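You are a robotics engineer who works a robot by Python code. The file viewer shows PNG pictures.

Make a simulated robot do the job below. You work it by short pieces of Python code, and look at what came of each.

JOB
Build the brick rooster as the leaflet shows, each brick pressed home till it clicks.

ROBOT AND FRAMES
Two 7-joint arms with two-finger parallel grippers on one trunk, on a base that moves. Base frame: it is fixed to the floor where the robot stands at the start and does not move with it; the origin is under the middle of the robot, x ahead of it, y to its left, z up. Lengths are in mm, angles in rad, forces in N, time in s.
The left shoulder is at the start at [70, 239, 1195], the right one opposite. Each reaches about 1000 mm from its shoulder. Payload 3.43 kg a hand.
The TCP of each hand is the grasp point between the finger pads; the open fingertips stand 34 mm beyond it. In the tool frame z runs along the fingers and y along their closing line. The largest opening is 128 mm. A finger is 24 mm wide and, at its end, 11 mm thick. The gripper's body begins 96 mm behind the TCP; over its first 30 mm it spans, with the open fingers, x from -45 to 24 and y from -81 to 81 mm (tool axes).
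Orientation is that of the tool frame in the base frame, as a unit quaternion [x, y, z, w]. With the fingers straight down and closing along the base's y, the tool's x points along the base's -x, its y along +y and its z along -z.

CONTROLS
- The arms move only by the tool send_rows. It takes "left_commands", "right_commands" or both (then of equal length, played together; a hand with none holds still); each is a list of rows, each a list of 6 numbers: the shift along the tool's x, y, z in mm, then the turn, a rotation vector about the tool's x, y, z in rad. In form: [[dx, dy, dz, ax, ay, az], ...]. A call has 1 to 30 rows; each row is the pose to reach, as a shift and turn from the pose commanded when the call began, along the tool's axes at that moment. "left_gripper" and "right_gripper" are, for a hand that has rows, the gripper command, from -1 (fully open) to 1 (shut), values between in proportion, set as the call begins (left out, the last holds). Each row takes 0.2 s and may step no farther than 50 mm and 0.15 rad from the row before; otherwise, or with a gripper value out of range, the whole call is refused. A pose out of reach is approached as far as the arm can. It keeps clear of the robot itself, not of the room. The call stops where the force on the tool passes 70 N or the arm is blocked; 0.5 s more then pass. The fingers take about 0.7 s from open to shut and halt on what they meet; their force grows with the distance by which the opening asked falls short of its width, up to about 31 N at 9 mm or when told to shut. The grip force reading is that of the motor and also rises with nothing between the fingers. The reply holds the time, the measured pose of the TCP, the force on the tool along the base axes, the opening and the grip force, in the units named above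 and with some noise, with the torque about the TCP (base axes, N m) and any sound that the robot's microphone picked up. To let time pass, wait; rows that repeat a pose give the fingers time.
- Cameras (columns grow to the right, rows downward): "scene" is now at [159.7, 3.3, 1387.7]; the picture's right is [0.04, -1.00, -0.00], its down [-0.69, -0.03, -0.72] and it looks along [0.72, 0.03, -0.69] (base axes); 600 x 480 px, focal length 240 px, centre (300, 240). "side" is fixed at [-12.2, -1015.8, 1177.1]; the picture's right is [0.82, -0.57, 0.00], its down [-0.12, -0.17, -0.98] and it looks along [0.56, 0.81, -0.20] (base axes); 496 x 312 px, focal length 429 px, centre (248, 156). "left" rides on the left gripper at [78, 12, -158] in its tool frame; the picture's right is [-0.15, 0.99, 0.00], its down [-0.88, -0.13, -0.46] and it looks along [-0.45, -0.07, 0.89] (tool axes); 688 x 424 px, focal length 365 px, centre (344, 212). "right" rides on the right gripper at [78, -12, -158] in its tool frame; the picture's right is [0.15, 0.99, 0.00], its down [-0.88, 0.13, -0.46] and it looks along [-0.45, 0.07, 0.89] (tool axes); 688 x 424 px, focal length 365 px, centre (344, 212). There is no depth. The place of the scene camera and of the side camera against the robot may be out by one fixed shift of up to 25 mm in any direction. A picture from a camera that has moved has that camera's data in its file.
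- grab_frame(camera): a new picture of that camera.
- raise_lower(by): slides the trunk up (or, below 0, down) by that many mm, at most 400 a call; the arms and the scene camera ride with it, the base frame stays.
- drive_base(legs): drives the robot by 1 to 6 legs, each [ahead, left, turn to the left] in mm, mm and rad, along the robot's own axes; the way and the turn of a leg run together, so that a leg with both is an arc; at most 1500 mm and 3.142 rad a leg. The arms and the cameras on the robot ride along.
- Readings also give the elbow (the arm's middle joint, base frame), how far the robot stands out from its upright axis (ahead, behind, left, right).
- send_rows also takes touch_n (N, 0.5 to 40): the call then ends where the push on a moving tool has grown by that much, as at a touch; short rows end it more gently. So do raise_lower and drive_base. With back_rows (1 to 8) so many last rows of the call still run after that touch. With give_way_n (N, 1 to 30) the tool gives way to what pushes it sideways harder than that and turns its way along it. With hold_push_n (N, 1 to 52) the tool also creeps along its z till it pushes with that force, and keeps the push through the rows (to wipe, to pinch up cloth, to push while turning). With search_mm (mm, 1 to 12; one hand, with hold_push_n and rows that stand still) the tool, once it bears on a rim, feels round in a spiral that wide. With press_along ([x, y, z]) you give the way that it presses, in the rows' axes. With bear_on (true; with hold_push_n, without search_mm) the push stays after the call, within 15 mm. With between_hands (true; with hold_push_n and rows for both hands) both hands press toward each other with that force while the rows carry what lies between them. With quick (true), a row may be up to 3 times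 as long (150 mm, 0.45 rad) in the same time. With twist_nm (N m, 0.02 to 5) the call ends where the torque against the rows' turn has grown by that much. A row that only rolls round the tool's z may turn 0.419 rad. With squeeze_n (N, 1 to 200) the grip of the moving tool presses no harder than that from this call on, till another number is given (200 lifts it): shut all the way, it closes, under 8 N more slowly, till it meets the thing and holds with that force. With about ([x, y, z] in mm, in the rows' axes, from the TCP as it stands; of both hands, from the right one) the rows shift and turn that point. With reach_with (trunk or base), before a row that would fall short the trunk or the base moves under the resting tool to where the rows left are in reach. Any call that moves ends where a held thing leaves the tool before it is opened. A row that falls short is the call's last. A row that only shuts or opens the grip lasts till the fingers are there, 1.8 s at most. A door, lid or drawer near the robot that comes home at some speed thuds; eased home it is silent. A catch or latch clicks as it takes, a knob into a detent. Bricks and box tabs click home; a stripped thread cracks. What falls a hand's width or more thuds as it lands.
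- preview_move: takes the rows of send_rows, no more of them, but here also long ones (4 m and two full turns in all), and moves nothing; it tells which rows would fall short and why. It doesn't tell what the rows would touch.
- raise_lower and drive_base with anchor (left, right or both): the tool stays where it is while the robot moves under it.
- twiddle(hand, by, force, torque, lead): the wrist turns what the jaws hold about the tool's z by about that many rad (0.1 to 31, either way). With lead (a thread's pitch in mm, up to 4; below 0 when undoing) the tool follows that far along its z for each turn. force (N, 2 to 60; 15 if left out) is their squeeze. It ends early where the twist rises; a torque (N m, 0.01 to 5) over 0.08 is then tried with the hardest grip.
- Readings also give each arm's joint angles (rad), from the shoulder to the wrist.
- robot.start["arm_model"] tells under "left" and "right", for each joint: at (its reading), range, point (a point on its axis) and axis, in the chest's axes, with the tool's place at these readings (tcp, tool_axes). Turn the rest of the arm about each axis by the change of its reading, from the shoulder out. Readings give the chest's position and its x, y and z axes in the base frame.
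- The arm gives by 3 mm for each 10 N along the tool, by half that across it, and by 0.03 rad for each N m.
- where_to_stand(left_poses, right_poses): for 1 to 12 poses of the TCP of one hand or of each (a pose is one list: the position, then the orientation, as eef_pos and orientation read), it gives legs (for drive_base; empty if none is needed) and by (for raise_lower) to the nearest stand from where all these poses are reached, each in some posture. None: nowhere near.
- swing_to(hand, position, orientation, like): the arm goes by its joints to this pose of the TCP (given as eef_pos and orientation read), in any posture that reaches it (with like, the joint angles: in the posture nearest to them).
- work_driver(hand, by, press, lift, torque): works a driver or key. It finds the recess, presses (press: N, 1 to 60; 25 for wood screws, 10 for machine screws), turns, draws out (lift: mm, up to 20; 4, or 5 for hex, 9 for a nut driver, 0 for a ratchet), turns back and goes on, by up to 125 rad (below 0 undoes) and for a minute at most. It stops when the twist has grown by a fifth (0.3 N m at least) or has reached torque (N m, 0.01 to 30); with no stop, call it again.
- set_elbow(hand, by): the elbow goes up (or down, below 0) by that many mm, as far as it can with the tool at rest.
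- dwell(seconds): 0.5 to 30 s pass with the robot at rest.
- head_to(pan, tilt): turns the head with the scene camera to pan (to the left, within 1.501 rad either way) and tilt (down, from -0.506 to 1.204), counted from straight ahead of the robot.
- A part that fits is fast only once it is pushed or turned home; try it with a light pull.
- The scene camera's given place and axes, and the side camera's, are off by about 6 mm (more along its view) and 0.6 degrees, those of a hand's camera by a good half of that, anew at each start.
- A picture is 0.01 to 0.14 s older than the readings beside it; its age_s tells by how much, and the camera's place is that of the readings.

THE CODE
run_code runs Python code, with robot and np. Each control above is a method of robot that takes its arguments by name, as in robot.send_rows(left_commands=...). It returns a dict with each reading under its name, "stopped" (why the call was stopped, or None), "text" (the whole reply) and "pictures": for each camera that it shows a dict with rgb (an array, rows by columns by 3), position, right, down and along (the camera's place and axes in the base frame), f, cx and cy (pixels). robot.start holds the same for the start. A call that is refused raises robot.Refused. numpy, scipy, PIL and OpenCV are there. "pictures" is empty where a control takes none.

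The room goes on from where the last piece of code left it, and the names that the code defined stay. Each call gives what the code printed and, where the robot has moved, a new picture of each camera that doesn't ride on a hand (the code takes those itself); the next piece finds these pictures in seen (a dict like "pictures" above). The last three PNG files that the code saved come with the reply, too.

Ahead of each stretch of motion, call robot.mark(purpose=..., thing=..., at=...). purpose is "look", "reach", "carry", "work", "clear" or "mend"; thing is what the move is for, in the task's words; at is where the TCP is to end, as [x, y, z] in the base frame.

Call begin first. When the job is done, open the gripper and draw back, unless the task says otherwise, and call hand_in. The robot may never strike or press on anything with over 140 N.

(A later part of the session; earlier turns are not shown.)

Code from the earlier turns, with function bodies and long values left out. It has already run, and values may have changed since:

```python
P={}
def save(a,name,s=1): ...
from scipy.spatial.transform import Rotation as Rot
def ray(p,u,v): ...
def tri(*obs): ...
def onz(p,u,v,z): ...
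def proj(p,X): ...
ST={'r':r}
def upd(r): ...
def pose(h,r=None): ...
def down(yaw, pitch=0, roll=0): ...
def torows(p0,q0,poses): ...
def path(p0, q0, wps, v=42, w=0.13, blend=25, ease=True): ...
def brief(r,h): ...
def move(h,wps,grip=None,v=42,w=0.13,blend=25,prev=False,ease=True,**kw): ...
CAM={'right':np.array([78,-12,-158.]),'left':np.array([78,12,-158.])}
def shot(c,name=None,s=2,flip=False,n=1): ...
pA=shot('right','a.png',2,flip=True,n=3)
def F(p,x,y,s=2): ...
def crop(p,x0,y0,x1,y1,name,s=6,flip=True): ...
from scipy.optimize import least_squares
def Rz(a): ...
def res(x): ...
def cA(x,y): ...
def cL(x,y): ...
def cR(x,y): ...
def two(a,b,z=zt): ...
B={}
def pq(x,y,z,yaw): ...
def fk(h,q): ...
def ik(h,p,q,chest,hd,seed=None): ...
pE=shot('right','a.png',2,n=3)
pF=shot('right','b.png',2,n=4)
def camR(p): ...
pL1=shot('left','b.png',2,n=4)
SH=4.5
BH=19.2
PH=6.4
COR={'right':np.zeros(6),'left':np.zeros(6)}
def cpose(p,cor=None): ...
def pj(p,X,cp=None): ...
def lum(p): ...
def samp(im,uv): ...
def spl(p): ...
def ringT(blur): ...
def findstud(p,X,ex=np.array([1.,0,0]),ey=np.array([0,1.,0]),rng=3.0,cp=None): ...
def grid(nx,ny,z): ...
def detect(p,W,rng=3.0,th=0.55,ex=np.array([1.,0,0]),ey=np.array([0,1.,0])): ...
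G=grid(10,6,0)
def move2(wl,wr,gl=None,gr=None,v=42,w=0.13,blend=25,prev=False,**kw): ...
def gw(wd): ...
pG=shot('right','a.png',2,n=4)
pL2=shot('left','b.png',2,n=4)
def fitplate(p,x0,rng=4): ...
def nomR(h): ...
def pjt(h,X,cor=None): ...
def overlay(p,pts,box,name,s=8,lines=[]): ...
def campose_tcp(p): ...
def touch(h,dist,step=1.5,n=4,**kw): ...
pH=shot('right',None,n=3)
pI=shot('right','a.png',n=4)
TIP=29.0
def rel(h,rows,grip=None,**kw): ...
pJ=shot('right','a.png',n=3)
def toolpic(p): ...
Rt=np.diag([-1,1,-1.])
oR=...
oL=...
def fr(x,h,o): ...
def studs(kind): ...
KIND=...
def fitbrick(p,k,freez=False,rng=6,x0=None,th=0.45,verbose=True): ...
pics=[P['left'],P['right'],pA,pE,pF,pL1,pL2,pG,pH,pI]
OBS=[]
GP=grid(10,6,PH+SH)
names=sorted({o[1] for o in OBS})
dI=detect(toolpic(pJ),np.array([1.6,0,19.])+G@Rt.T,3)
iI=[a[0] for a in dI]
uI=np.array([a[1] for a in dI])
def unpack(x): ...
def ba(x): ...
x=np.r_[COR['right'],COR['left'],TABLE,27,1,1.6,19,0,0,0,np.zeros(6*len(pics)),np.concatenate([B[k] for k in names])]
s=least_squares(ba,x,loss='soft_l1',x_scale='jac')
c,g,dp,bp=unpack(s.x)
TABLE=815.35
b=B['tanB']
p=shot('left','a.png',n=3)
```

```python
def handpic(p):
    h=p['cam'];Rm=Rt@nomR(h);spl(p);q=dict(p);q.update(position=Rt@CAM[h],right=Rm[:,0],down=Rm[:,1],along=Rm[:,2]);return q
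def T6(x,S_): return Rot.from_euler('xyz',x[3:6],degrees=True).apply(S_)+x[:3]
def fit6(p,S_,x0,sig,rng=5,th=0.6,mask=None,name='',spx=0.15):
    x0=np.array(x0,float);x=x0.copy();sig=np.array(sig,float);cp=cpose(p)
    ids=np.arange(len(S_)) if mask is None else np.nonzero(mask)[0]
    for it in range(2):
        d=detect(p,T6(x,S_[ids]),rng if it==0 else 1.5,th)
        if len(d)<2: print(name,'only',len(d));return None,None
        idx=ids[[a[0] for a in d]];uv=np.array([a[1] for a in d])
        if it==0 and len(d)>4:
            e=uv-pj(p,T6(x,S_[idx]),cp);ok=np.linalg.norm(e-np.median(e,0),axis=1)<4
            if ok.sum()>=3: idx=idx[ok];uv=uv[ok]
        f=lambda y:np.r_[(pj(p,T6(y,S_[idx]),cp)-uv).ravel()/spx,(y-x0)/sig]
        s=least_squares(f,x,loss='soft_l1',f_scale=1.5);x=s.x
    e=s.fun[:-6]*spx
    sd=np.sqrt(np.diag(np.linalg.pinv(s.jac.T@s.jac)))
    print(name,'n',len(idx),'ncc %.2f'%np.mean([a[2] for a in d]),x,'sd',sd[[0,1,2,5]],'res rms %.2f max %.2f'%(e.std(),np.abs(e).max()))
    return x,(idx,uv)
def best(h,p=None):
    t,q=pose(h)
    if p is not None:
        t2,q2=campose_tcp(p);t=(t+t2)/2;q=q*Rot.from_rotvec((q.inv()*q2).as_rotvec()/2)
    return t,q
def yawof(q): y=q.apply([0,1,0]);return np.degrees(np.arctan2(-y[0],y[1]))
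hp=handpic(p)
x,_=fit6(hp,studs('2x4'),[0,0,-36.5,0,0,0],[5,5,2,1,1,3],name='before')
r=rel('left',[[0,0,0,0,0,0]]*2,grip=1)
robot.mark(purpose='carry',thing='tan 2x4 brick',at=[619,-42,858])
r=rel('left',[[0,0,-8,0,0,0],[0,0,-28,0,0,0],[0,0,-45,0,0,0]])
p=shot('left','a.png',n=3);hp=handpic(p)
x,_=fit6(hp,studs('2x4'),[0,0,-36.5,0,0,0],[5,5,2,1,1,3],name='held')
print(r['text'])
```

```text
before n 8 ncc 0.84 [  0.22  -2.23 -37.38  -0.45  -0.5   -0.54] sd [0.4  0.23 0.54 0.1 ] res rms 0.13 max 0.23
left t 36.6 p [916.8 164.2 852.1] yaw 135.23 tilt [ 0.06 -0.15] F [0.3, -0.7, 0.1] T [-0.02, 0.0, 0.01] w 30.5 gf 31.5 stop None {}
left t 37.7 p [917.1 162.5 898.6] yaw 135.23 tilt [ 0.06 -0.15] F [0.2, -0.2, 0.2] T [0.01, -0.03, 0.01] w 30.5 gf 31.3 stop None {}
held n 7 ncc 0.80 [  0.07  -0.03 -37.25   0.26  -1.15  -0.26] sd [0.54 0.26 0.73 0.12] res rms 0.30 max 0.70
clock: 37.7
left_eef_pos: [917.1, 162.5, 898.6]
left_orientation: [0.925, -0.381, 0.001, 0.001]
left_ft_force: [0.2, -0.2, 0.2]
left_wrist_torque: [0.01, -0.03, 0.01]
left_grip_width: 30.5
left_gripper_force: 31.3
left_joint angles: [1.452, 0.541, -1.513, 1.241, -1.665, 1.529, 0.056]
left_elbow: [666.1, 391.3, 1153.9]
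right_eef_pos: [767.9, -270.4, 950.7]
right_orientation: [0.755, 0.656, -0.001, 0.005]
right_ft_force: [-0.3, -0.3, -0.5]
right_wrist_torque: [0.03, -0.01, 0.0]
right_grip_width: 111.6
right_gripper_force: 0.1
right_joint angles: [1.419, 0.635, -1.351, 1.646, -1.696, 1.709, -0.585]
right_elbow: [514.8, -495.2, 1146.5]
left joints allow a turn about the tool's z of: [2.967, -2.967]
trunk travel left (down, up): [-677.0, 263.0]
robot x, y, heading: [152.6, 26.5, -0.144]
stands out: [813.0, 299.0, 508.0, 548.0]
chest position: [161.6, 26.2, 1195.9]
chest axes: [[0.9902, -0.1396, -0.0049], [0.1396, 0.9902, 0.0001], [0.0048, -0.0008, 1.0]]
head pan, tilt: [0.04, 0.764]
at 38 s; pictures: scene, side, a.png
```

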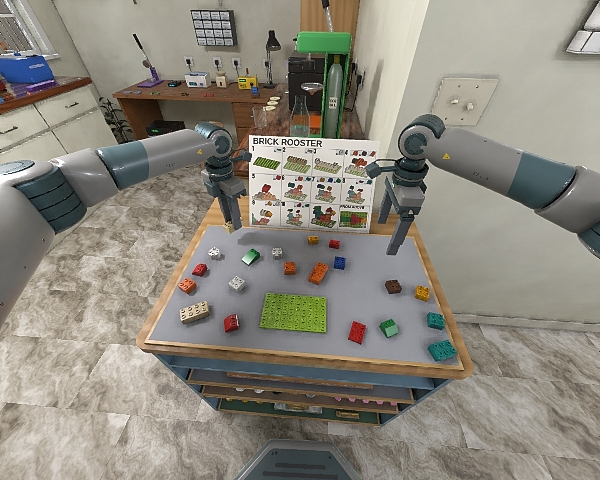

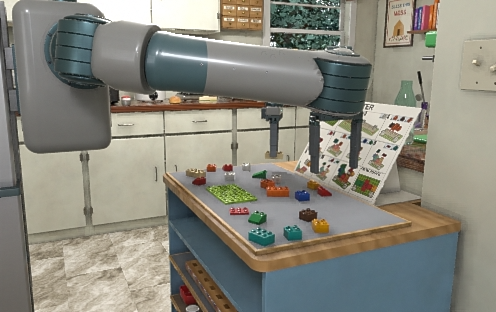

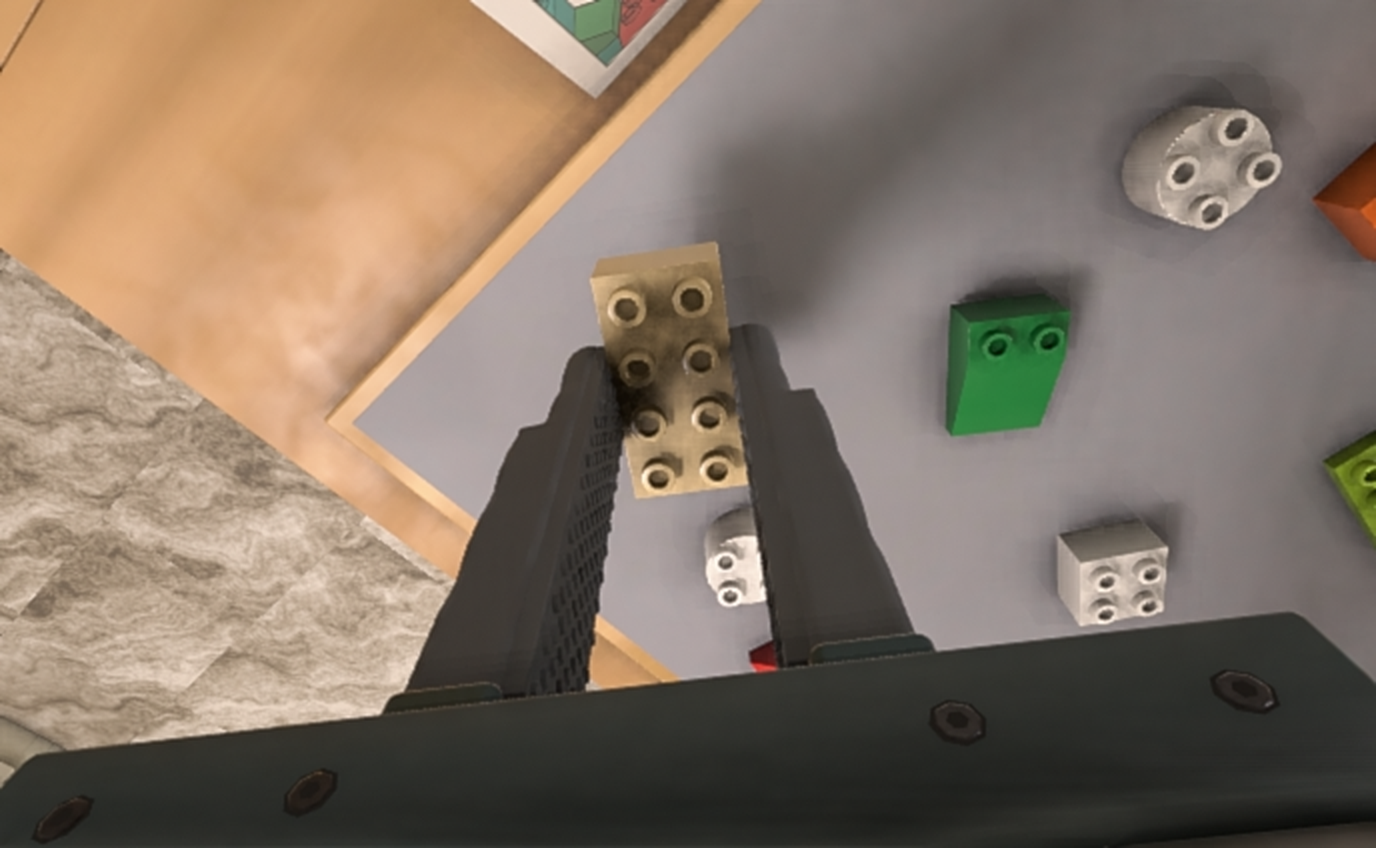

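```python
SIZE={'2x2':(2,2,BH),'round':(2,2,BH),'2x4':(4,2,BH),'2x3':(3,2,BH),'p23':(3,2,PH),'sl':(2,2,BH),'sl3':(3,2,BH)}
def tg(ic,jc,lv,yaw=0): return np.array([(ic-4.5)*16,(jc-2.5)*16,PH+BH*lv,0,0,yaw])
TG=dict(tanB=tg(2.5,2.5,0),tanA=tg(6.5,2.5,0),rndB=tg(.5,.5,0),rndA=tg(8.5,.5,0),or24=tg(4.5,2.5,1,90),brown=tg(2.5,2.5,1),orA=tg(6.5,2.5,1),
 rsC=tg(4.5,1.5,2,-90),rsA=tg(4.5,3.5,2,90),teal23=tg(2,2.5,2),orB=tg(6.5,2.5,2),blue=tg(.5,2.5,3),gsl=tg(2.5,2.5,3,0),yel=tg(6.5,2.5,3),
 teal=tg(1.5,2.5,4),rpl=tg(7,2.5,4),white=tg(6.5,2.5,4+1/3),ysl=tg(8.5,2.5,4+1/3,0),glong=tg(1,2.5,5,180),rsB=tg(6.5,2.5,5+1/3,180))
PLACED=[]
MODEL=np.array([624.5,-9.5,TABLE,0,0,-100.45])
def M4(x):
    M=np.eye(4);M[:3,:3]=Rot.from_euler('xyz',x[3:6],degrees=True).as_matrix();M[:3,3]=x[:3];return M
def X6(M): return np.r_[M[:3,3],Rot.from_matrix(M[:3,:3]).as_euler('xyz',degrees=True)]
def H4(t,q):
    M=np.eye(4);M[:3,:3]=q.as_matrix()@Rt;M[:3,3]=t;return M
def unH(M): return M[:3,3].copy(),Rot.from_matrix(M[:3,:3]@Rt)
inv=np.linalg.inv
def hitbox(Pts,cam,M,lo,hi):
    Mi=inv(M);a=Pts@Mi[:3,:3].T+Mi[:3,3];b=Mi[:3,:3]@cam+Mi[:3,3];d=b-a;d[np.abs(d)<1e-9]=1e-9
    t0=(np.array(lo)-a)/d;t1=(np.array(hi)-a)/d
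    tn=np.minimum(t0,t1).max(1);tf=np.maximum(t0,t1).min(1)
    return (tn<tf)&(tf>0)&(tn<1)
def bbox(k): 
    n,m,hh=SIZE[KIND[k]];return [-n*8,-m*8,0],[n*8,m*8,hh+2]
def modelstuds(keys=None):
    S_=[GP];own=['plate']*60
    for k in (PLACED if keys is None else keys):
        s_=T6(TG[k],studs(KIND[k]));S_.append(s_);own+=[k]*len(s_)
    return np.concatenate(S_),np.array(own)
def visible(hp,W,Mm,held,wd):
    cam=cpose(hp)[0];ok=np.ones(len(W),bool)
    sol=[(Mm@M4(TG[k]),*bbox(k)) for k in PLACED]
    if held is not None: sol.append((M4(held[1]),*bbox(held[0])))
    I=np.eye(4)
    for sg in(1,-1):
        for z0,z1,t in((-29,8,11),(8,100,22)):
            ys=sorted([sg*wd/2,sg*(wd/2+t)]);sol.append((I,[-12,ys[0],z0],[12,ys[1],z1]))
    sol.append((I,[-26,-90,94],[45,90,130]))
    for off in([0,0,0],[4.5,0,0],[-4.5,0,0],[0,4.5,0],[0,-4.5,0]):
        for M,lo,hi in sol: ok&=~hitbox(W+off,cam,M,lo,hi)
    return ok
def fitmodel(p,held=None,rng=5,th=0.62):
    global MODEL
    h=p['cam'];hp=handpic(p);Hw=H4(*best(h,p));Mm=inv(Hw)@M4(MODEL);x0=X6(Mm)
    S_,own=modelstuds();m=visible(hp,T6(x0,S_),Mm,held,ST['r'][h+'_grip_width'])
    x,(idx,uv)=fit6(hp,S_,x0,[4,4,1.5,.3,.3,2],rng=rng,th=th,mask=m,name='model(%d vis)'%m.sum())
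    e=uv-pj(hp,T6(x,S_[idx]))
    for k in PLACED:
        j=own[idx]==k
        if j.any(): print('   ',k,j.sum(),e[j].mean(0),end='')
    w=X6(Hw@M4(x));print('\n   world',w)
    MODEL[[0,1,5]]=0.5*MODEL[[0,1,5]]+0.5*w[[0,1,5]]
    return x,hp,uv
def drawbox(hp,M,k):
    n,m,hh=SIZE[KIND[k]];a,b=n*8-.1,m*8-.1
    c=np.array([[-a,-b],[a,-b],[a,b],[-a,b],[-a,-b]]);L=[]
    for z in(0,hh): L.append(pj(hp,np.c_[c,np.full(5,z)]@M[:3,:3].T+M[:3,3]))
    return L
HELD={}
def goal_world(h,dz=0,off=(0,0)):
    k,xh,flip=HELD[h];T=TG[k].copy();T[5]+=flip;T[:3]+=[off[0],off[1],dz]
    xh=xh.copy();xh[3:5]=0
    return unH(M4(MODEL)@M4(T)@inv(M4(xh)))
x[3:5]=0;HELD['left']=('tanB',x,180)
t,q=goal_world('left',11);print(t,yawof(q))
robot.mark(purpose='carry',thing='tan 2x4 brick',at=list(goal_world('left')[0]))
r=move('left',[(t+[0,0,36],q),(t,q)],blend=20)
p=shot('left',None,n=4)
xm,hp,uv=fitmodel(p,HELD['left'][:2])
xh,(i_,uh)=fit6(hp,studs('2x4'),HELD['left'][1],[2,2,.5,.3,.5,1],name='held')
overlay(hp,np.r_[uv,uh],(200,0,480,290),'a.png',4,drawbox(hp,M4(xh),'tanB'))
print(X6(inv(M4(xm))@M4(xh))-TG['tanB'])
```

```text
[630.26  21.91 870.  ] 79.8120459069919
left t 40.3 p [629.1  23.  867.9] yaw 79.45 tilt [-0.2   0.43] F [-0.9, 0.1, -0.2] T [-0.01, 0.01, 0.01] w 30.5 gf 31.3 stop None {}
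model(36 vis) n 28 ncc 0.87 [ -28.98   -2.01  -52.67    0.79   -0.13 -179.94] sd [0.03 0.04 0.1  0.03] res rms 0.19 max 0.72

   world [ 625.59   -6.11  815.03    0.47    0.21 -100.42]
held n 8 ncc 0.78 [ -0.27   0.03 -36.9    0.07  -0.8   -0.04] sd [0.29 0.12 0.38 0.09] res rms 0.10 max 0.28
[  3.33  -1.79   9.45   0.86  -0.93 179.89]
at 40 s; pictures: scene, side, a.png
```

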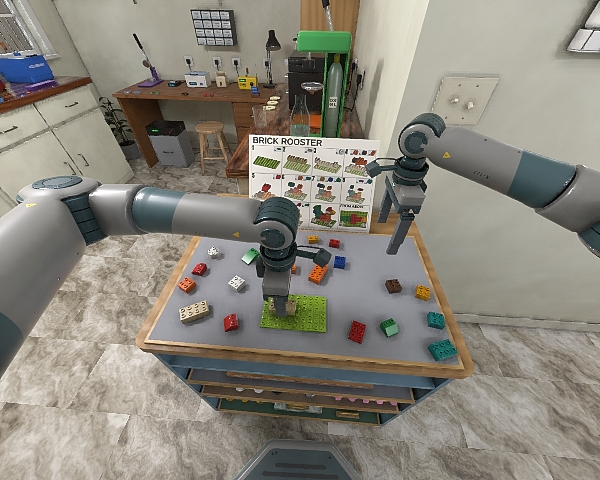

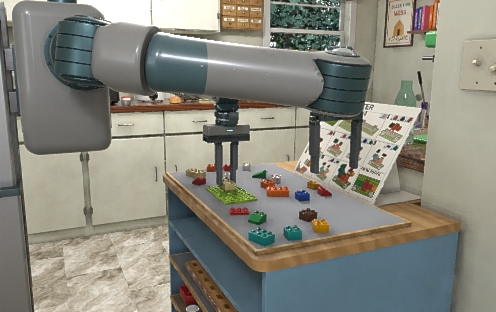

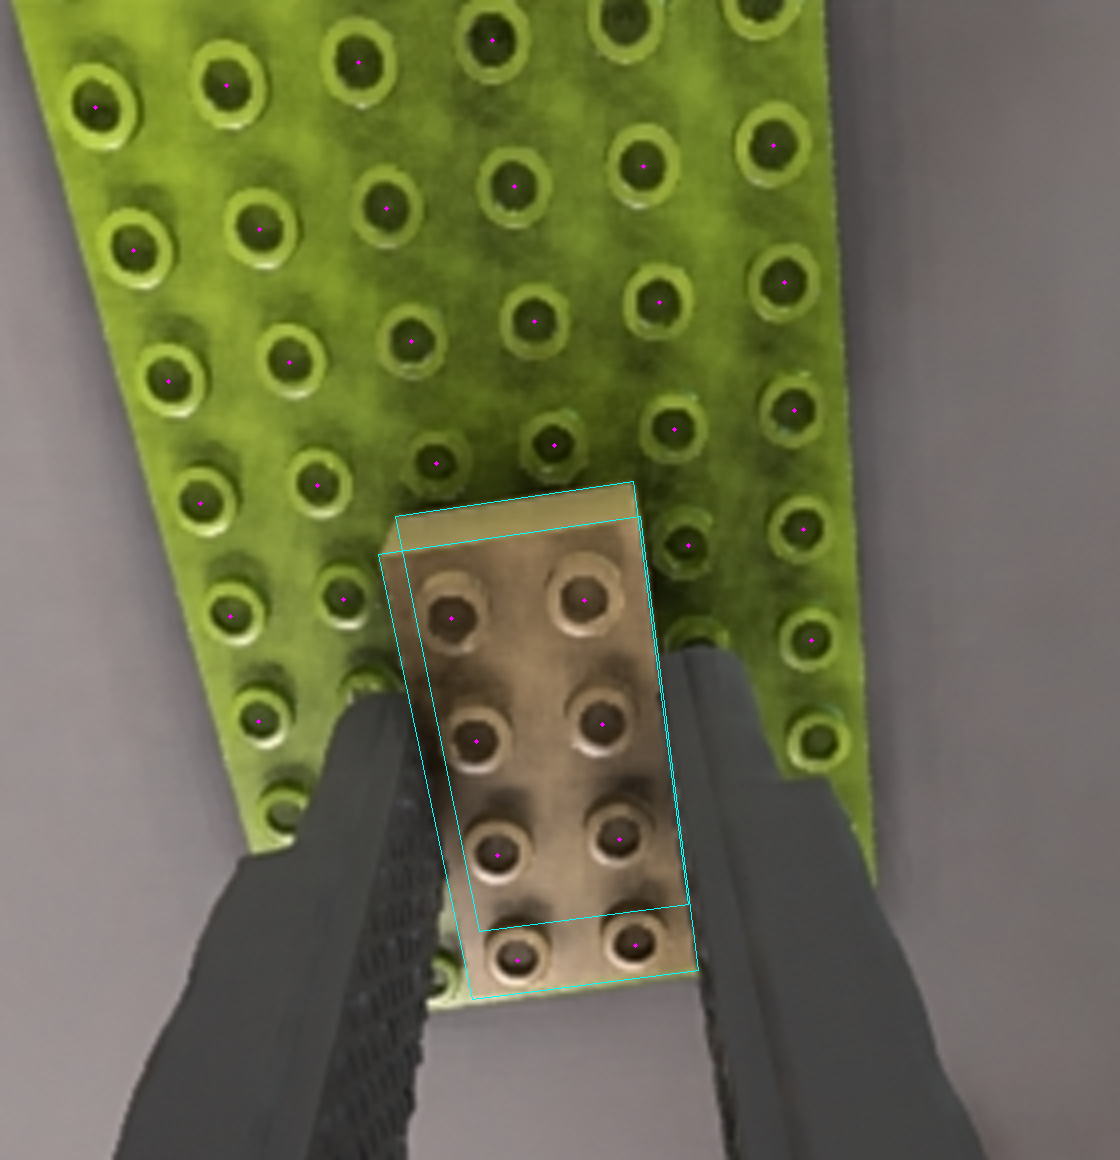

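```python
def measure(h,img='a.png',n=4,refit=True,zs=0.4):
    k,x0,flip=HELD[h]
    p=shot(h,None,n=n)
    xm,hp,uv=fitmodel(p,(k,x0))
    xh,d=fit6(hp,studs(KIND[k]),x0,[2,1 if KIND[k]!='round' else 1,zs,.3,.5,.3 if KIND[k]!='round' else 3],name='held',rng=3,th=0.5)
    if xh is None: xh=x0;uh=np.zeros((0,2))
    else: uh=d[1]
    T=TG[k].copy();T[5]+=flip
    e=X6(inv(M4(xm))@M4(xh))-T;e[5]=(e[5]+180)%360-180
    print('ERR (model axes)',e)
    if img: overlay(hp,np.r_[uv,uh],(200,20,480,290),img,3,drawbox(hp,M4(xh),k))
    ST['meas']=(xm,xh,p,e)
    return e
def relgoal(h,dz,off=(0,0),tilt=0.7):
    k,x0,flip=HELD[h];xm,xh,p,e=ST['meas']
    T=TG[k].copy();T[5]+=flip;T[:3]+=[off[0],off[1],dz]
    Gm=M4(xm)@M4(T)
    t,q=best(h,p);Hw=H4(t,q);up=Hw[2,:3]
    up=0.6*up+0.4*M4(xm)[:3,2];up/=np.linalg.norm(up)
    Rr=Rot.from_rotvec(np.cross([0,0,1],up)*tilt)*Rot.from_euler('z',-e[5],degrees=True)
    sh=Gm[:3,3]-Rr.apply(xh[:3])
    return np.r_[Rt@sh,Rt@Rr.as_rotvec()]
HELD['left']=('tanB',np.r_[xh[:3],0,0,xh[5]],180)
ST['meas']=(xm,xh,p,np.array([3.33,-1.79,9.45,0,0,-0.11]))
g=relgoal('left',6.0);print(g)
r=rel('left',[g*[.7,.7,.4,.7,.7,.7],g])
e=measure('left')
```

```text
[-3.44 -1.61  3.44  0.01  0.   -0.  ]
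left t 41.3 p [631.4  26.2 866. ] yaw 79.54 tilt [ 0.23 -0.1 ] F [-0.5, -0.3, -0.4] T [0.03, -0.04, -0.02] w 30.5 gf 31.4 stop None {}
model(36 vis) n 26 ncc 0.88 [ -32.42   -0.29  -49.65    0.18    0.35 -179.95] sd [0.03 0.03 0.1  0.03] res rms 0.18 max 0.67

   world [ 625.53   -5.72  815.09    0.36    0.27 -100.4 ]
held n 8 ncc 0.78 [ -0.28   0.03 -36.84   0.09  -0.83  -0.02] sd [0.24 0.12 0.31 0.08] res rms 0.11 max 0.29
ERR (model axes) [-0.22 -0.25  6.22  0.27 -0.48 -0.08]
at 41 s; pictures: scene, side, a.png
```

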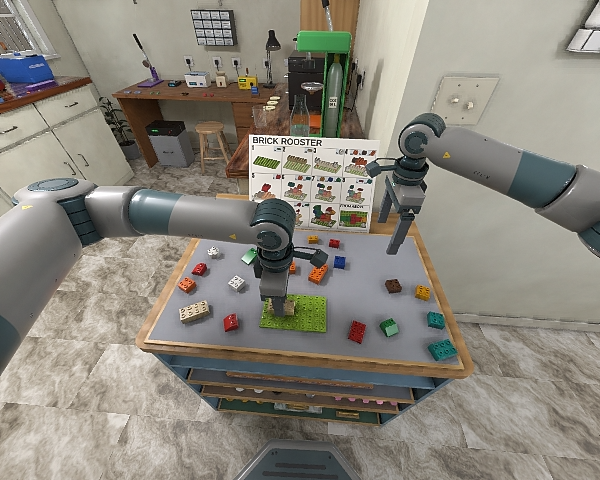

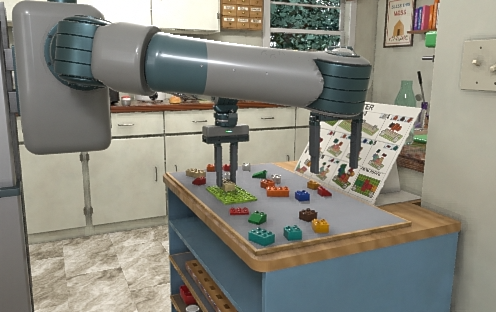

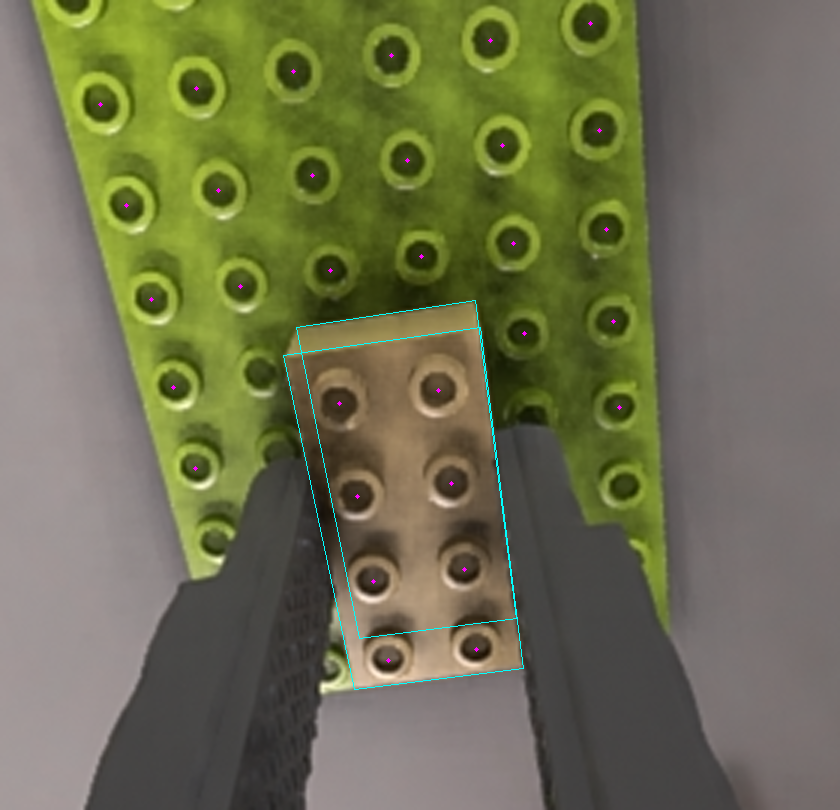

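```python
def extra(r):
    ks={'stopped','text','pictures'}|set(robot.start.keys())
    for l in r['text'].split('\n'):
        key=l.split(':')[0]
        if key not in ks and 'joints allow' not in l: print('  >>',l)
robot.mark(purpose='work',thing='tan 2x4 brick',at=list(goal_world('left')[0]))
g=relgoal('left',4.8,tilt=0);print(g)
rows=[g+[0,0,d,0,0,0] for d in (0,1.5,3,4.5,6,7.5,9,9,9)]
r=rel('left',rows,touch_n=25);extra(r)
e=measure('left',zs=2)
```

```text
[ 0.21 -0.26  1.42  0.    0.   -0.  ]
left t 43.2 p [631.   26.9 862. ] yaw 79.54 tilt [ 0.22 -0.26] F [-0.5, -0.7, 14.6] T [-0.06, 0.03, 0.03] w 30.5 gf 30.6 stop None {}
  >> left_mean force: [-0.14, 0.23, 14.37]
  >> right_mean force: [-0.47, -0.26, -0.05]
model(36 vis) n 26 ncc 0.88 [ -32.16   -0.03  -46.72    0.13    0.47 -179.99] sd [0.03 0.03 0.1  0.03] res rms 0.20 max 0.77

   world [ 625.41   -4.45  815.37    0.4     0.23 -100.47]
held n 8 ncc 0.77 [ -0.44   0.06 -36.63   0.11  -0.69  -0.03] sd [0.35 0.12 0.48 0.09] res rms 0.11 max 0.33
ERR (model axes) [ 0.2  -0.06  3.44  0.24 -0.22 -0.05]
at 43 s; pictures: scene, side, a.png
```

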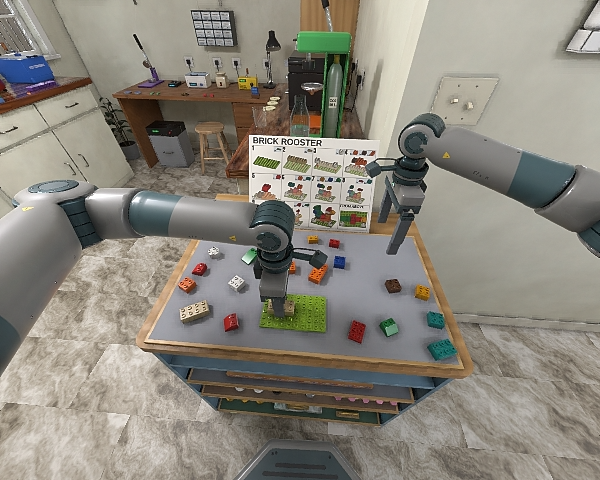

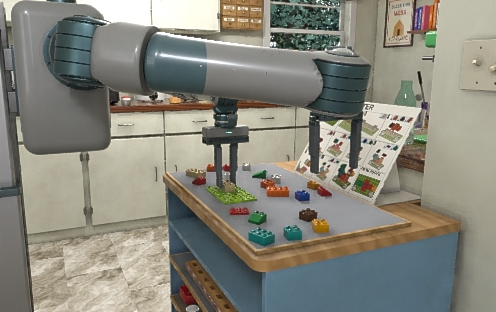

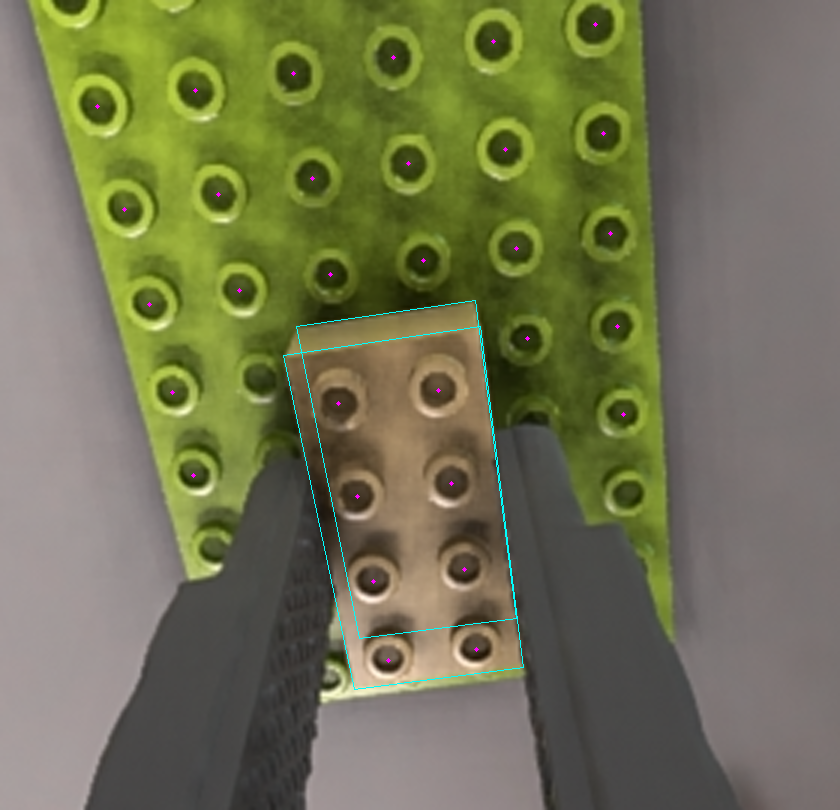

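```python
rows=[[0,0,d,0,0,0] for d in (1.5,3,4.5,6,7.5,7.5,7.5)]
r=rel('left',rows);extra(r)
e=measure('left',zs=2,img=None)
```

```text
left t 44.7 p [632.   27.6 857.5] yaw 79.54 tilt [ 0.12 -0.5 ] F [-0.1, 2.7, 26.5] T [-0.12, 0.18, 0.02] w 30.5 gf 31.1 stop None {'heard': 'click'}
  >> left_mean force: [-0.49, 2.06, 25.28]
  >> right_mean force: [-0.08, 0.11, 0.45]
  >> heard: click
model(36 vis) n 26 ncc 0.88 [-32.14  -0.04 -43.86   0.26   0.8  180.04] sd [0.03 0.03 0.1  0.03] res rms 0.19 max 0.63

   world [ 625.96   -4.81  814.48    0.41    0.31 -100.39]
held n 8 ncc 0.76 [ -0.49   0.07 -36.58   0.14  -0.55  -0.03] sd [0.34 0.12 0.47 0.09] res rms 0.12 max 0.33
ERR (model axes) [ 0.25 -0.06  0.44  0.4   0.25 -0.07]
at 45 s; pictures: scene, side
```

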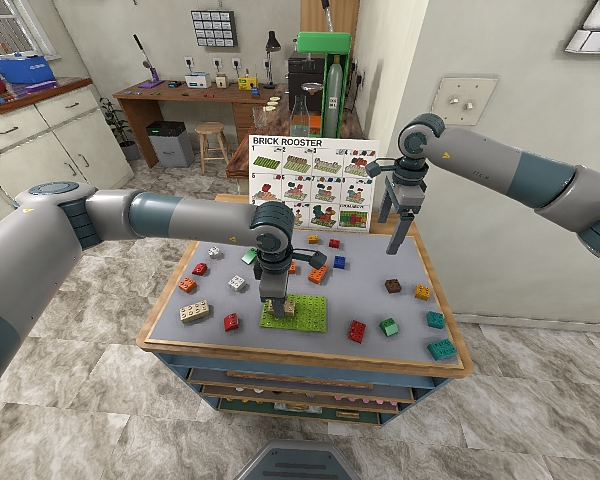

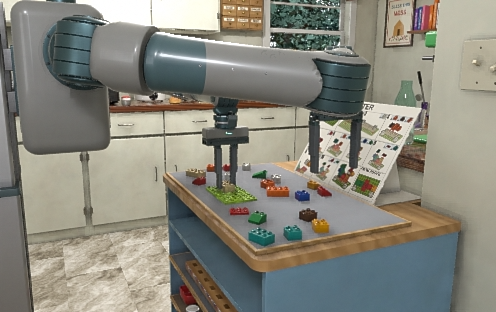

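```python
def release(h,wd=52):
    k=HELD[h][0];r=ST['r']
    f=(r.get(h+'_mean force') or r[h+'_ft_force'])[2]
    robot.mark(purpose='clear',thing=NAME[k],at=list(pose(h)[0]+[0,0,45]))
    d=max(0,(f-1.5)*0.45)
    r=rel(h,[[0,0,-d*0.6,0,0,0],[0,0,-d,0,0,0]]);extra(r)
    r=rel(h,[[0,0,0,0,0,0]],grip=gw(wd));extra(r)
    PLACED.append(k);del HELD[h]
NAME=dict(tanA='tan 2x4 brick',tanB='tan 2x4 brick',or24='orange 2x4 brick',rndA='round white brick',rndB='round white brick',orA='orange 2x2 brick',orB='orange 2x2 brick',blue='blue 2x2 brick',white='white 2x2 brick',teal='teal 2x2 brick',yel='yellow 2x2 brick',brown='brown 2x2 brick',teal23='teal 2x3 brick',rpl='red 2x3 plate',ysl='yellow slope brick',rsA='red slope brick',rsB='red slope brick',rsC='red slope brick',gsl='green slope brick',glong='long green slope brick')
def topz():
    return TABLE+max([23.7]+[TG[k][2]+SIZE[KIND[k]][2]+SH for k in PLACED])
GR={}
def grasp_pose(k,rot,up=7.5,dx=0):
    b=B[k];psi=b[2]+rot;GR[k]=(rot,up,dx)
    c=np.r_[b[:2],TABLE+TIP+up]+Rz(b[2])@np.array([dx,0,0])
    return c,down(psi)
def leave_to(h,t,q,app=35):
    p0,q0=pose(h);zs=max(topz()+TIP+14,p0[2]+28)
    w=[(np.r_[p0[:2],zs+8],q0)]
    zt=max(t[2]+app+8,TABLE+23.7+TIP+18)
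    mid=np.r_[t[:2],zt]
    if zs>zt+15:
        d=t[:2]-p0[:2];L=np.linalg.norm(d);f=min(0.8,100/L)
        w.append((np.r_[p0[:2]+d*f,zs+8],q0*Rot.from_rotvec((q0.inv()*q).as_rotvec()*f)))
    return w+[(mid,q),(t,q)]
def look_at_grasp(h,k,img='b.png'):
    p=shot(h,None,n=3);hp=handpic(p);rot,up,dx=GR[k]
    Hw=H4(*best(h,p));x0=X6(inv(Hw)@M4(np.r_[B[k][:2],TABLE,0,0,B[k][2]]))
    x,d=fit6(hp,studs(KIND[k]),x0,[5,5,.6,.2,.2,4],name='at grasp',rng=6,th=0.5)
    if img: overlay(hp,d[1] if d else [],(200,60,480,290),img,3,drawbox(hp,M4(x if x is not None else x0),k))
    ST['g',h]=x
    return x
release('left')
t,q=grasp_pose('tanA',180)
robot.mark(purpose='reach',thing=NAME['tanA'],at=list(t))
r=move('left',leave_to('left',t,q),blend=18)
x=look_at_grasp('left','tanA')
```

```text
left t 45.5 p [631.7  27.5 857.5] yaw 79.61 tilt [ 0.12 -0.5 ] F [-0.1, 0.7, 1.2] T [-0.14, 0.0, 0.08] w 30.5 gf 30.9 stop None {}
left t 46.0 p [631.3  25.5 859.8] yaw 79.70 tilt [ 0.16 -0.01] F [-0.2, -0.1, 0.0] T [0.01, -0.01, 0.01] w 52.6 gf 0.1 stop None {}
  >> left_mean force: [0.26, 0.21, 0.51]
  >> right_mean force: [0.08, 0.06, 0.23]
left t 48.1 p [643.  240.8 849.7] yaw 109.12 tilt [-0.07 -0.09] F [0.3, -0.4, 0.2] T [0.0, -0.01, -0.04] w 52.6 gf 0.1 stop None {}
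at grasp n 8 ncc 0.84 [ -1.22  -1.7  -34.39   0.19   0.2  179.73] sd [0.19 0.09 0.3  0.09] res rms 0.14 max 0.33
at 48 s; pictures: scene, side, b.png
```

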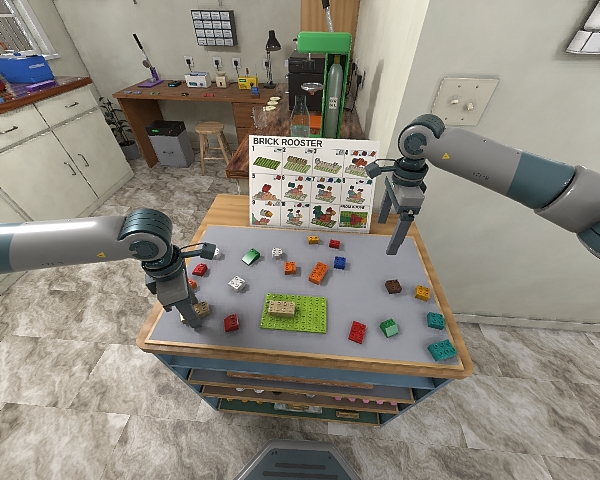

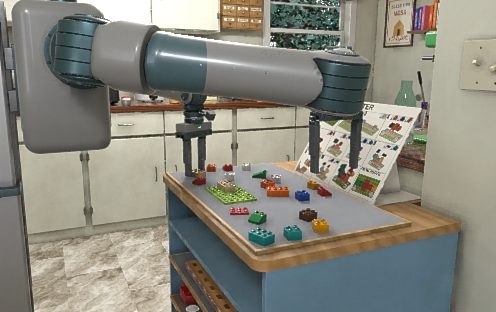

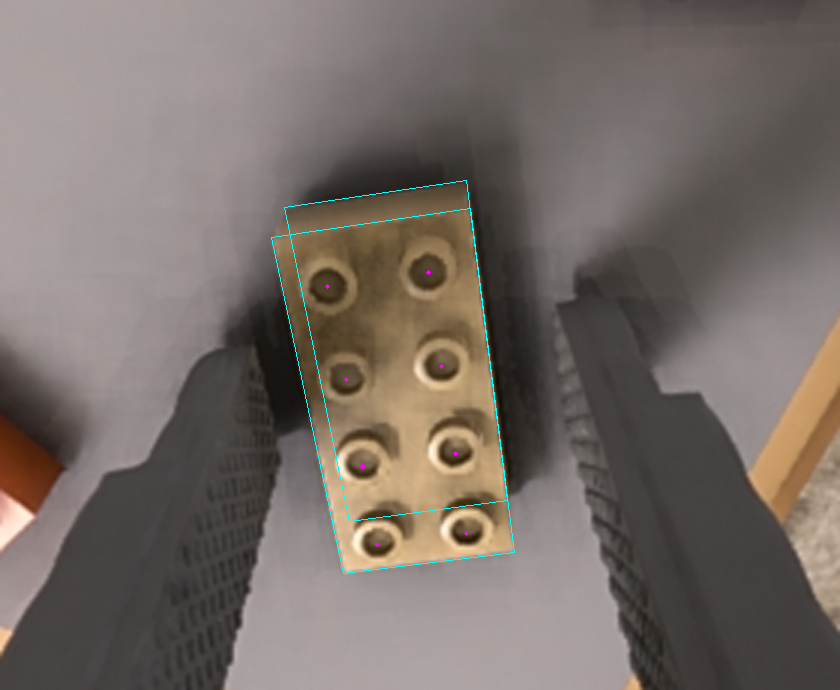

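```python
def grip(h,k,flip):
    rot,up,dx=GR[k];x=ST['g',h]
    want=np.r_[0,0,-(TIP+up),0,0,-rot];want[:3]-=Rz(-rot)@np.array([dx,0,0])
    dy=(x[5]-want[5]+180)%360-180
    sh=x[:3]-Rz(dy)@want[:3]
    g=np.r_[Rt@sh,Rt@np.array([0,0,np.radians(dy)])]
    rows=[g*[1,1,.65,1,1,1],g] if abs(g[2])>6 else [g]
    r=rel(h,rows)
    p=shot(h,None,n=3);hp=handpic(p)
    x2,d=fit6(hp,studs(KIND[k]),want,[2,2,.35,.2,.2,1],name='pre-close',rng=3,th=0.5)
    r=rel(h,[[0,0,0,0,0,0]],grip=1);extra(r)
    xh=want.copy()
    if x2 is not None: xh[[0,2]]=x2[[0,2]]
    HELD[h]=(k,xh,flip)
def carry(h,dz=11,off=(0,0),via=None,other=None,**kw):
    k=HELD[h][0];t,q=goal_world(h,dz,off);p0,q0=pose(h)
    robot.mark(purpose='carry',thing=NAME[k],at=list(goal_world(h)[0]))
    below=-HELD[h][1][2]
    z1=TABLE+23.7+below+18;z2=max(topz()+below+16,t[2]+24,z1)
    w=[(np.r_[p0[:2],z1+4],q0)]
    if z2>z1+12:
        d=t[:2]-p0[:2];L=np.linalg.norm(d);f=max(0.15,1-110/L)
        w.append((np.r_[p0[:2]+d*f,z2+4],q0*Rot.from_rotvec((q0.inv()*q).as_rotvec()*f)))
    w+=[(np.r_[t[:2],z2+4],q),(t,q)]
    if other is None: return move(h,w,blend=16,**kw)
    return move2(w,other,blend=16,**kw) if h=='left' else move2(other,w,blend=16,**kw)
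grip('left','tanA',0)
print(HELD, yawof(goal_world('left')[1]))
r=carry('left',dz=12,off=(5,0))
e=measure('left')
```

```text
left t 48.8 p [646.3 241.4 853.5] yaw 108.55 tilt [-0.04 -0.25] F [-0.8, -0.7, -0.5] T [0.03, 0.01, 0.02] w 52.6 gf 0.0 stop None {}
pre-close n 8 ncc 0.85 [  -0.28    1.27  -36.37   -0.      0.19 -179.97] sd [0.17 0.09 0.26 0.09] res rms 0.13 max 0.31
left t 49.6 p [646.4 241.8 853.4] yaw 108.48 tilt [-0.2  -0.28] F [-0.3, 0.1, 0.9] T [0.0, 0.0, 0.01] w 30.7 gf 31.2 stop None {}
  >> left_mean force: [0.07, 0.12, 0.36]
  >> right_mean force: [0.04, 0.09, -0.19]
{'left': ('tanA', array([  -0.28,    0.  ,  -36.37,    0.  ,    0.  , -180.  ]), 0)} 79.5849472981318
left t 52.9 p [619.  -43.5 866.5] yaw 79.77 tilt [0.28 0.38] F [0.0, 0.2, 0.9] T [-0.01, 0.02, 0.03] w 30.6 gf 31.1 stop None {}
model(15 vis) n 14 ncc 0.82 [ 37.66   2.52 -50.53   0.03  -0.46 179.83] sd [0.07 0.07 0.11 0.05] res rms 0.18 max 0.69
    tanB 4 [-0.07 -0.06]
   world [ 624.04   -5.35  815.81    0.26   -0.   -100.41]
held n 8 ncc 0.81 [   0.74   -0.    -36.13   -0.02    0.74 -179.1 ] sd [0.26 0.12 0.34 0.09] res rms 0.12 max 0.33
ERR (model axes) [ 5.03  2.64  7.7  -0.04  1.19  1.07]
at 53 s; pictures: scene, side, a.png
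```

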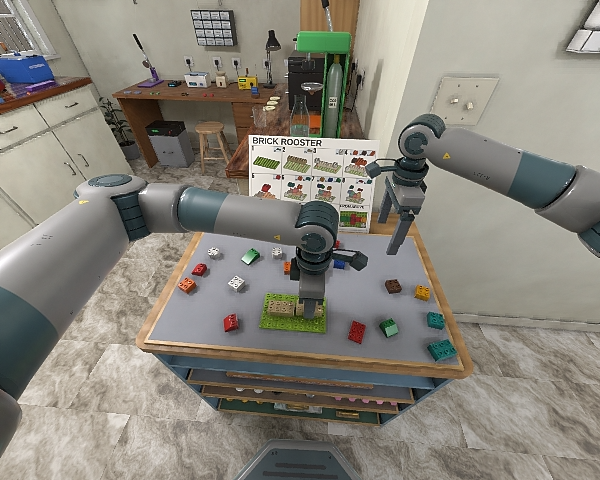

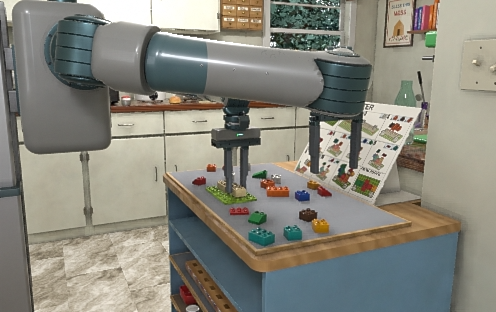

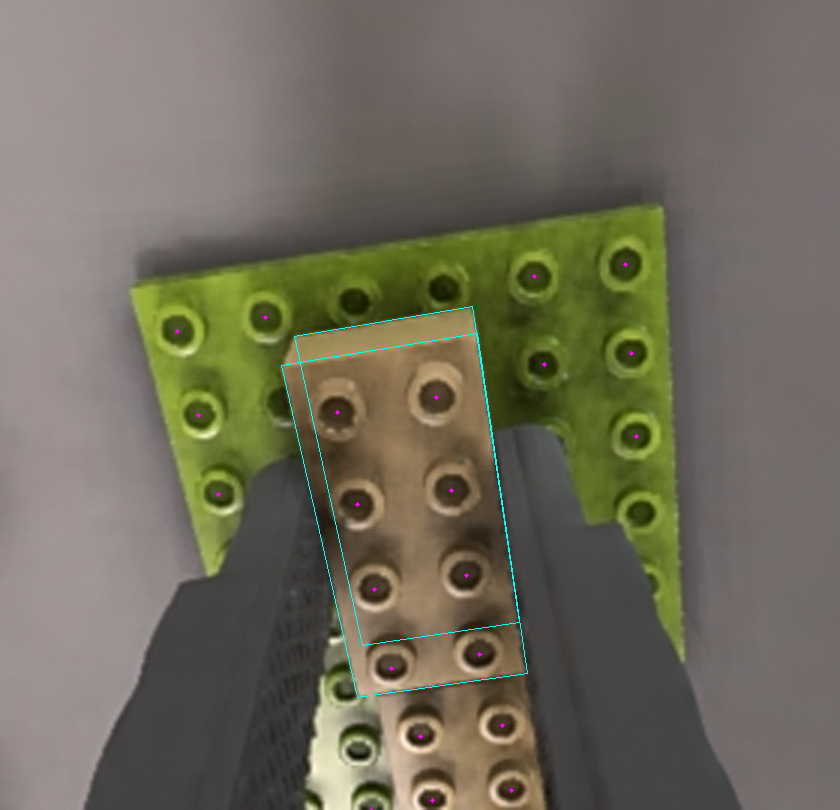

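```python
CMD={h:pose(h) for h in('left','right')}
def track(h,row,r):
    p,q=CMD[h];p=p+q.apply(row[:3]);q=q*Rot.from_rotvec(row[3:])
    pm,qm=pose(h,r)
    if r['stopped']: p=pm
    elif np.linalg.norm(r[h+'_ft_force'])<2.5:
        ST['d',h]=np.r_[pm-p,np.degrees((qm*q.inv()).as_rotvec())]
        p=p+0.25*(pm-p);q=q*Rot.from_rotvec(0.2*(q.inv()*qm).as_rotvec())
    CMD[h]=(p,q)
def send(**a):
    r=upd(robot.send_rows(**a))
    for h in('left','right'):
        if h+'_commands' in a: track(h,np.array(a[h+'_commands'][-1]),r);brief(r,h)
    return r
def brief(r,h):
    p,q=pose(h,r);z=q.apply([0,0,1])
    print(h[0].upper(),'t',r['clock'],p,'yaw %.1f'%yawof(q),'F',r.get(h+'_mean force') or r[h+'_ft_force'],'T',r[h+'_wrist_torque'],'w',r[h+'_grip_width'],'d',ST.get(('d',h)),r['stopped'] or '',r.get('heard',''))
def extra(r): pass
def rel(h,rows,grip=None,**kw):
    a={h+'_commands':[list(map(float,x)) for x in rows]}
    if grip is not None: a[h+'_gripper']=grip
    return send(**a,**kw)
def move(h,wps,grip=None,v=42,w=0.13,blend=25,prev=False,ease=True,**kw):
    p0,q0=CMD[h];rows=torows(p0,q0,path(p0,q0,wps,v,w,blend,ease))
    if prev: return robot.preview_move(**{h+'_commands':rows})
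    return rel(h,rows,grip,**kw)
def move2(wl,wr,gl=None,gr=None,v=42,w=0.13,blend=25,prev=False,**kw):
    pl,ql=CMD['left'];pr,qr=CMD['right']
    a=torows(pl,ql,path(pl,ql,wl,v,w,blend));b=torows(pr,qr,path(pr,qr,wr,v,w,blend))
    n=max(len(a),len(b))
    def rs(a):
        A=np.r_[np.zeros((1,6)),np.array(a)];t=np.linspace(0,len(a),n+1)[1:]
        return np.stack([np.interp(t,np.arange(len(A)),A[:,i]) for i in range(6)],1).tolist()
    args=dict(left_commands=rs(a),right_commands=rs(b))
    if prev: return robot.preview_move(**args)
    if gl is not None: args['left_gripper']=gl
    if gr is not None: args['right_gripper']=gr
    return send(**args,**kw)
def keep(h):
    k,x0,flip=HELD[h];xh=ST['meas'][1].copy();HELD[h]=(k,xh,flip)
keep('left')
g=relgoal('left',6.2,off=(0.9,0));print(g)
r=rel('left',[g*.6,g])
e=measure('left')
```

```text
[-4.32  2.59  1.53 -0.    0.01  0.02]
L t 53.7 [617.  -39.3 865. ] yaw 78.6 F [-0.6, 0.2, -0.2] T [0.03, -0.03, 0.0] w 30.6 d [-0.23 -0.52  0.01 -0.28 -0.17 -0.15]  
model(18 vis) n 16 ncc 0.82 [  33.42    0.99  -49.27   -0.01    0.22 -179.05] sd [0.06 0.09 0.11 0.06] res rms 0.26 max 0.94
    tanB 4 [-0.07 -0.01]
   world [ 623.     -5.53  815.23    0.29    0.13 -100.44]
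held n 8 ncc 0.80 [   0.76    0.    -36.1    -0.03    0.81 -179.08] sd [0.22 0.11 0.3  0.09] res rms 0.11 max 0.31
ERR (model axes) [ 0.63  0.44  6.89 -0.03  0.59 -0.04]
at 54 s; pictures: scene, side, a.png
```

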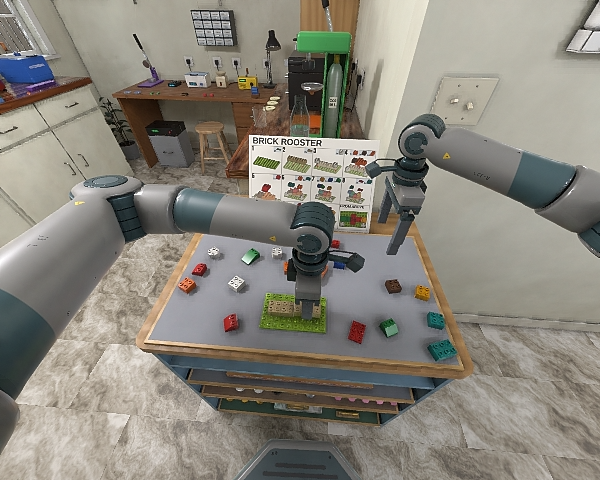

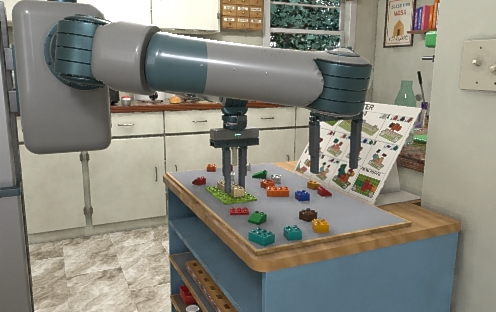

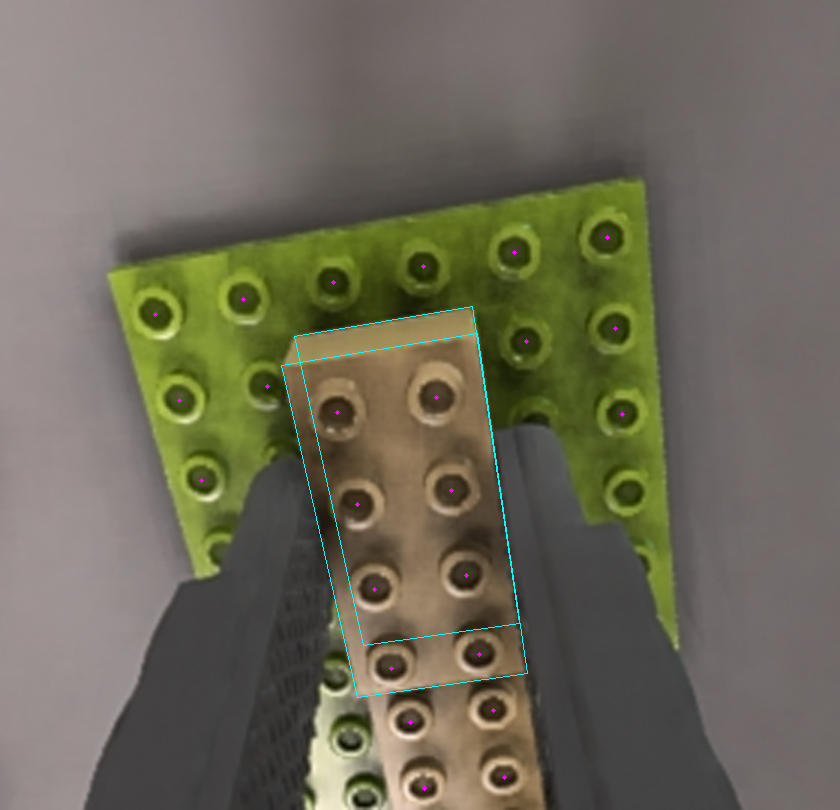

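```python
def press(h,F=25,off=(0,0),step=2.0,tilt=0.5,img='a.png'):
    k=HELD[h][0]
    robot.mark(purpose='work',thing=NAME[k],at=list(goal_world(h)[0]))
    g=relgoal(h,5.2,off=off,tilt=tilt)
    tot=5.2+F*0.46;n=int(np.ceil(tot/step))
    rows=[g]+[g+[0,0,tot*(i+1)/n,0,0,0] for i in range(n)];rows+=[rows[-1]]
    r=rel(h,rows)
    e=measure(h,zs=1.0,img=img)
    return r,e
def more(h,d=4):
    n=int(np.ceil(d/2));rows=[[0,0,d*(i+1)/n,0,0,0] for i in range(n)];rows+=[rows[-1]]
    r=rel(h,rows);e=measure(h,zs=1.0);return r,e
keep('left')
r,e=press('left',26,off=(0.1,0))
```

```text
L t 56.0 [617.  -36.9 856.4] yaw 78.7 F [-1.6, 1.1, 23.1] T [0.12, 0.1, 0.06] w 30.6 d [-0.23 -0.52  0.01 -0.28 -0.17 -0.15]  click
model(18 vis) n 17 ncc 0.81 [  32.49    0.49  -42.15   -0.02    0.23 -179.2 ] sd [0.05 0.05 0.09 0.04] res rms 0.20 max 0.71
    tanB 4 [-0.07 -0.05]
   world [ 624.09   -4.55  814.68    0.3     0.05 -100.41]
held n 8 ncc 0.80 [   0.86   -0.02  -36.29   -0.07    0.67 -179.3 ] sd [0.31 0.12 0.43 0.09] res rms 0.12 max 0.34
ERR (model axes) [-0.39  0.06 -0.41 -0.05  0.43 -0.1 ]
at 56 s; pictures: scene, side, a.png
```

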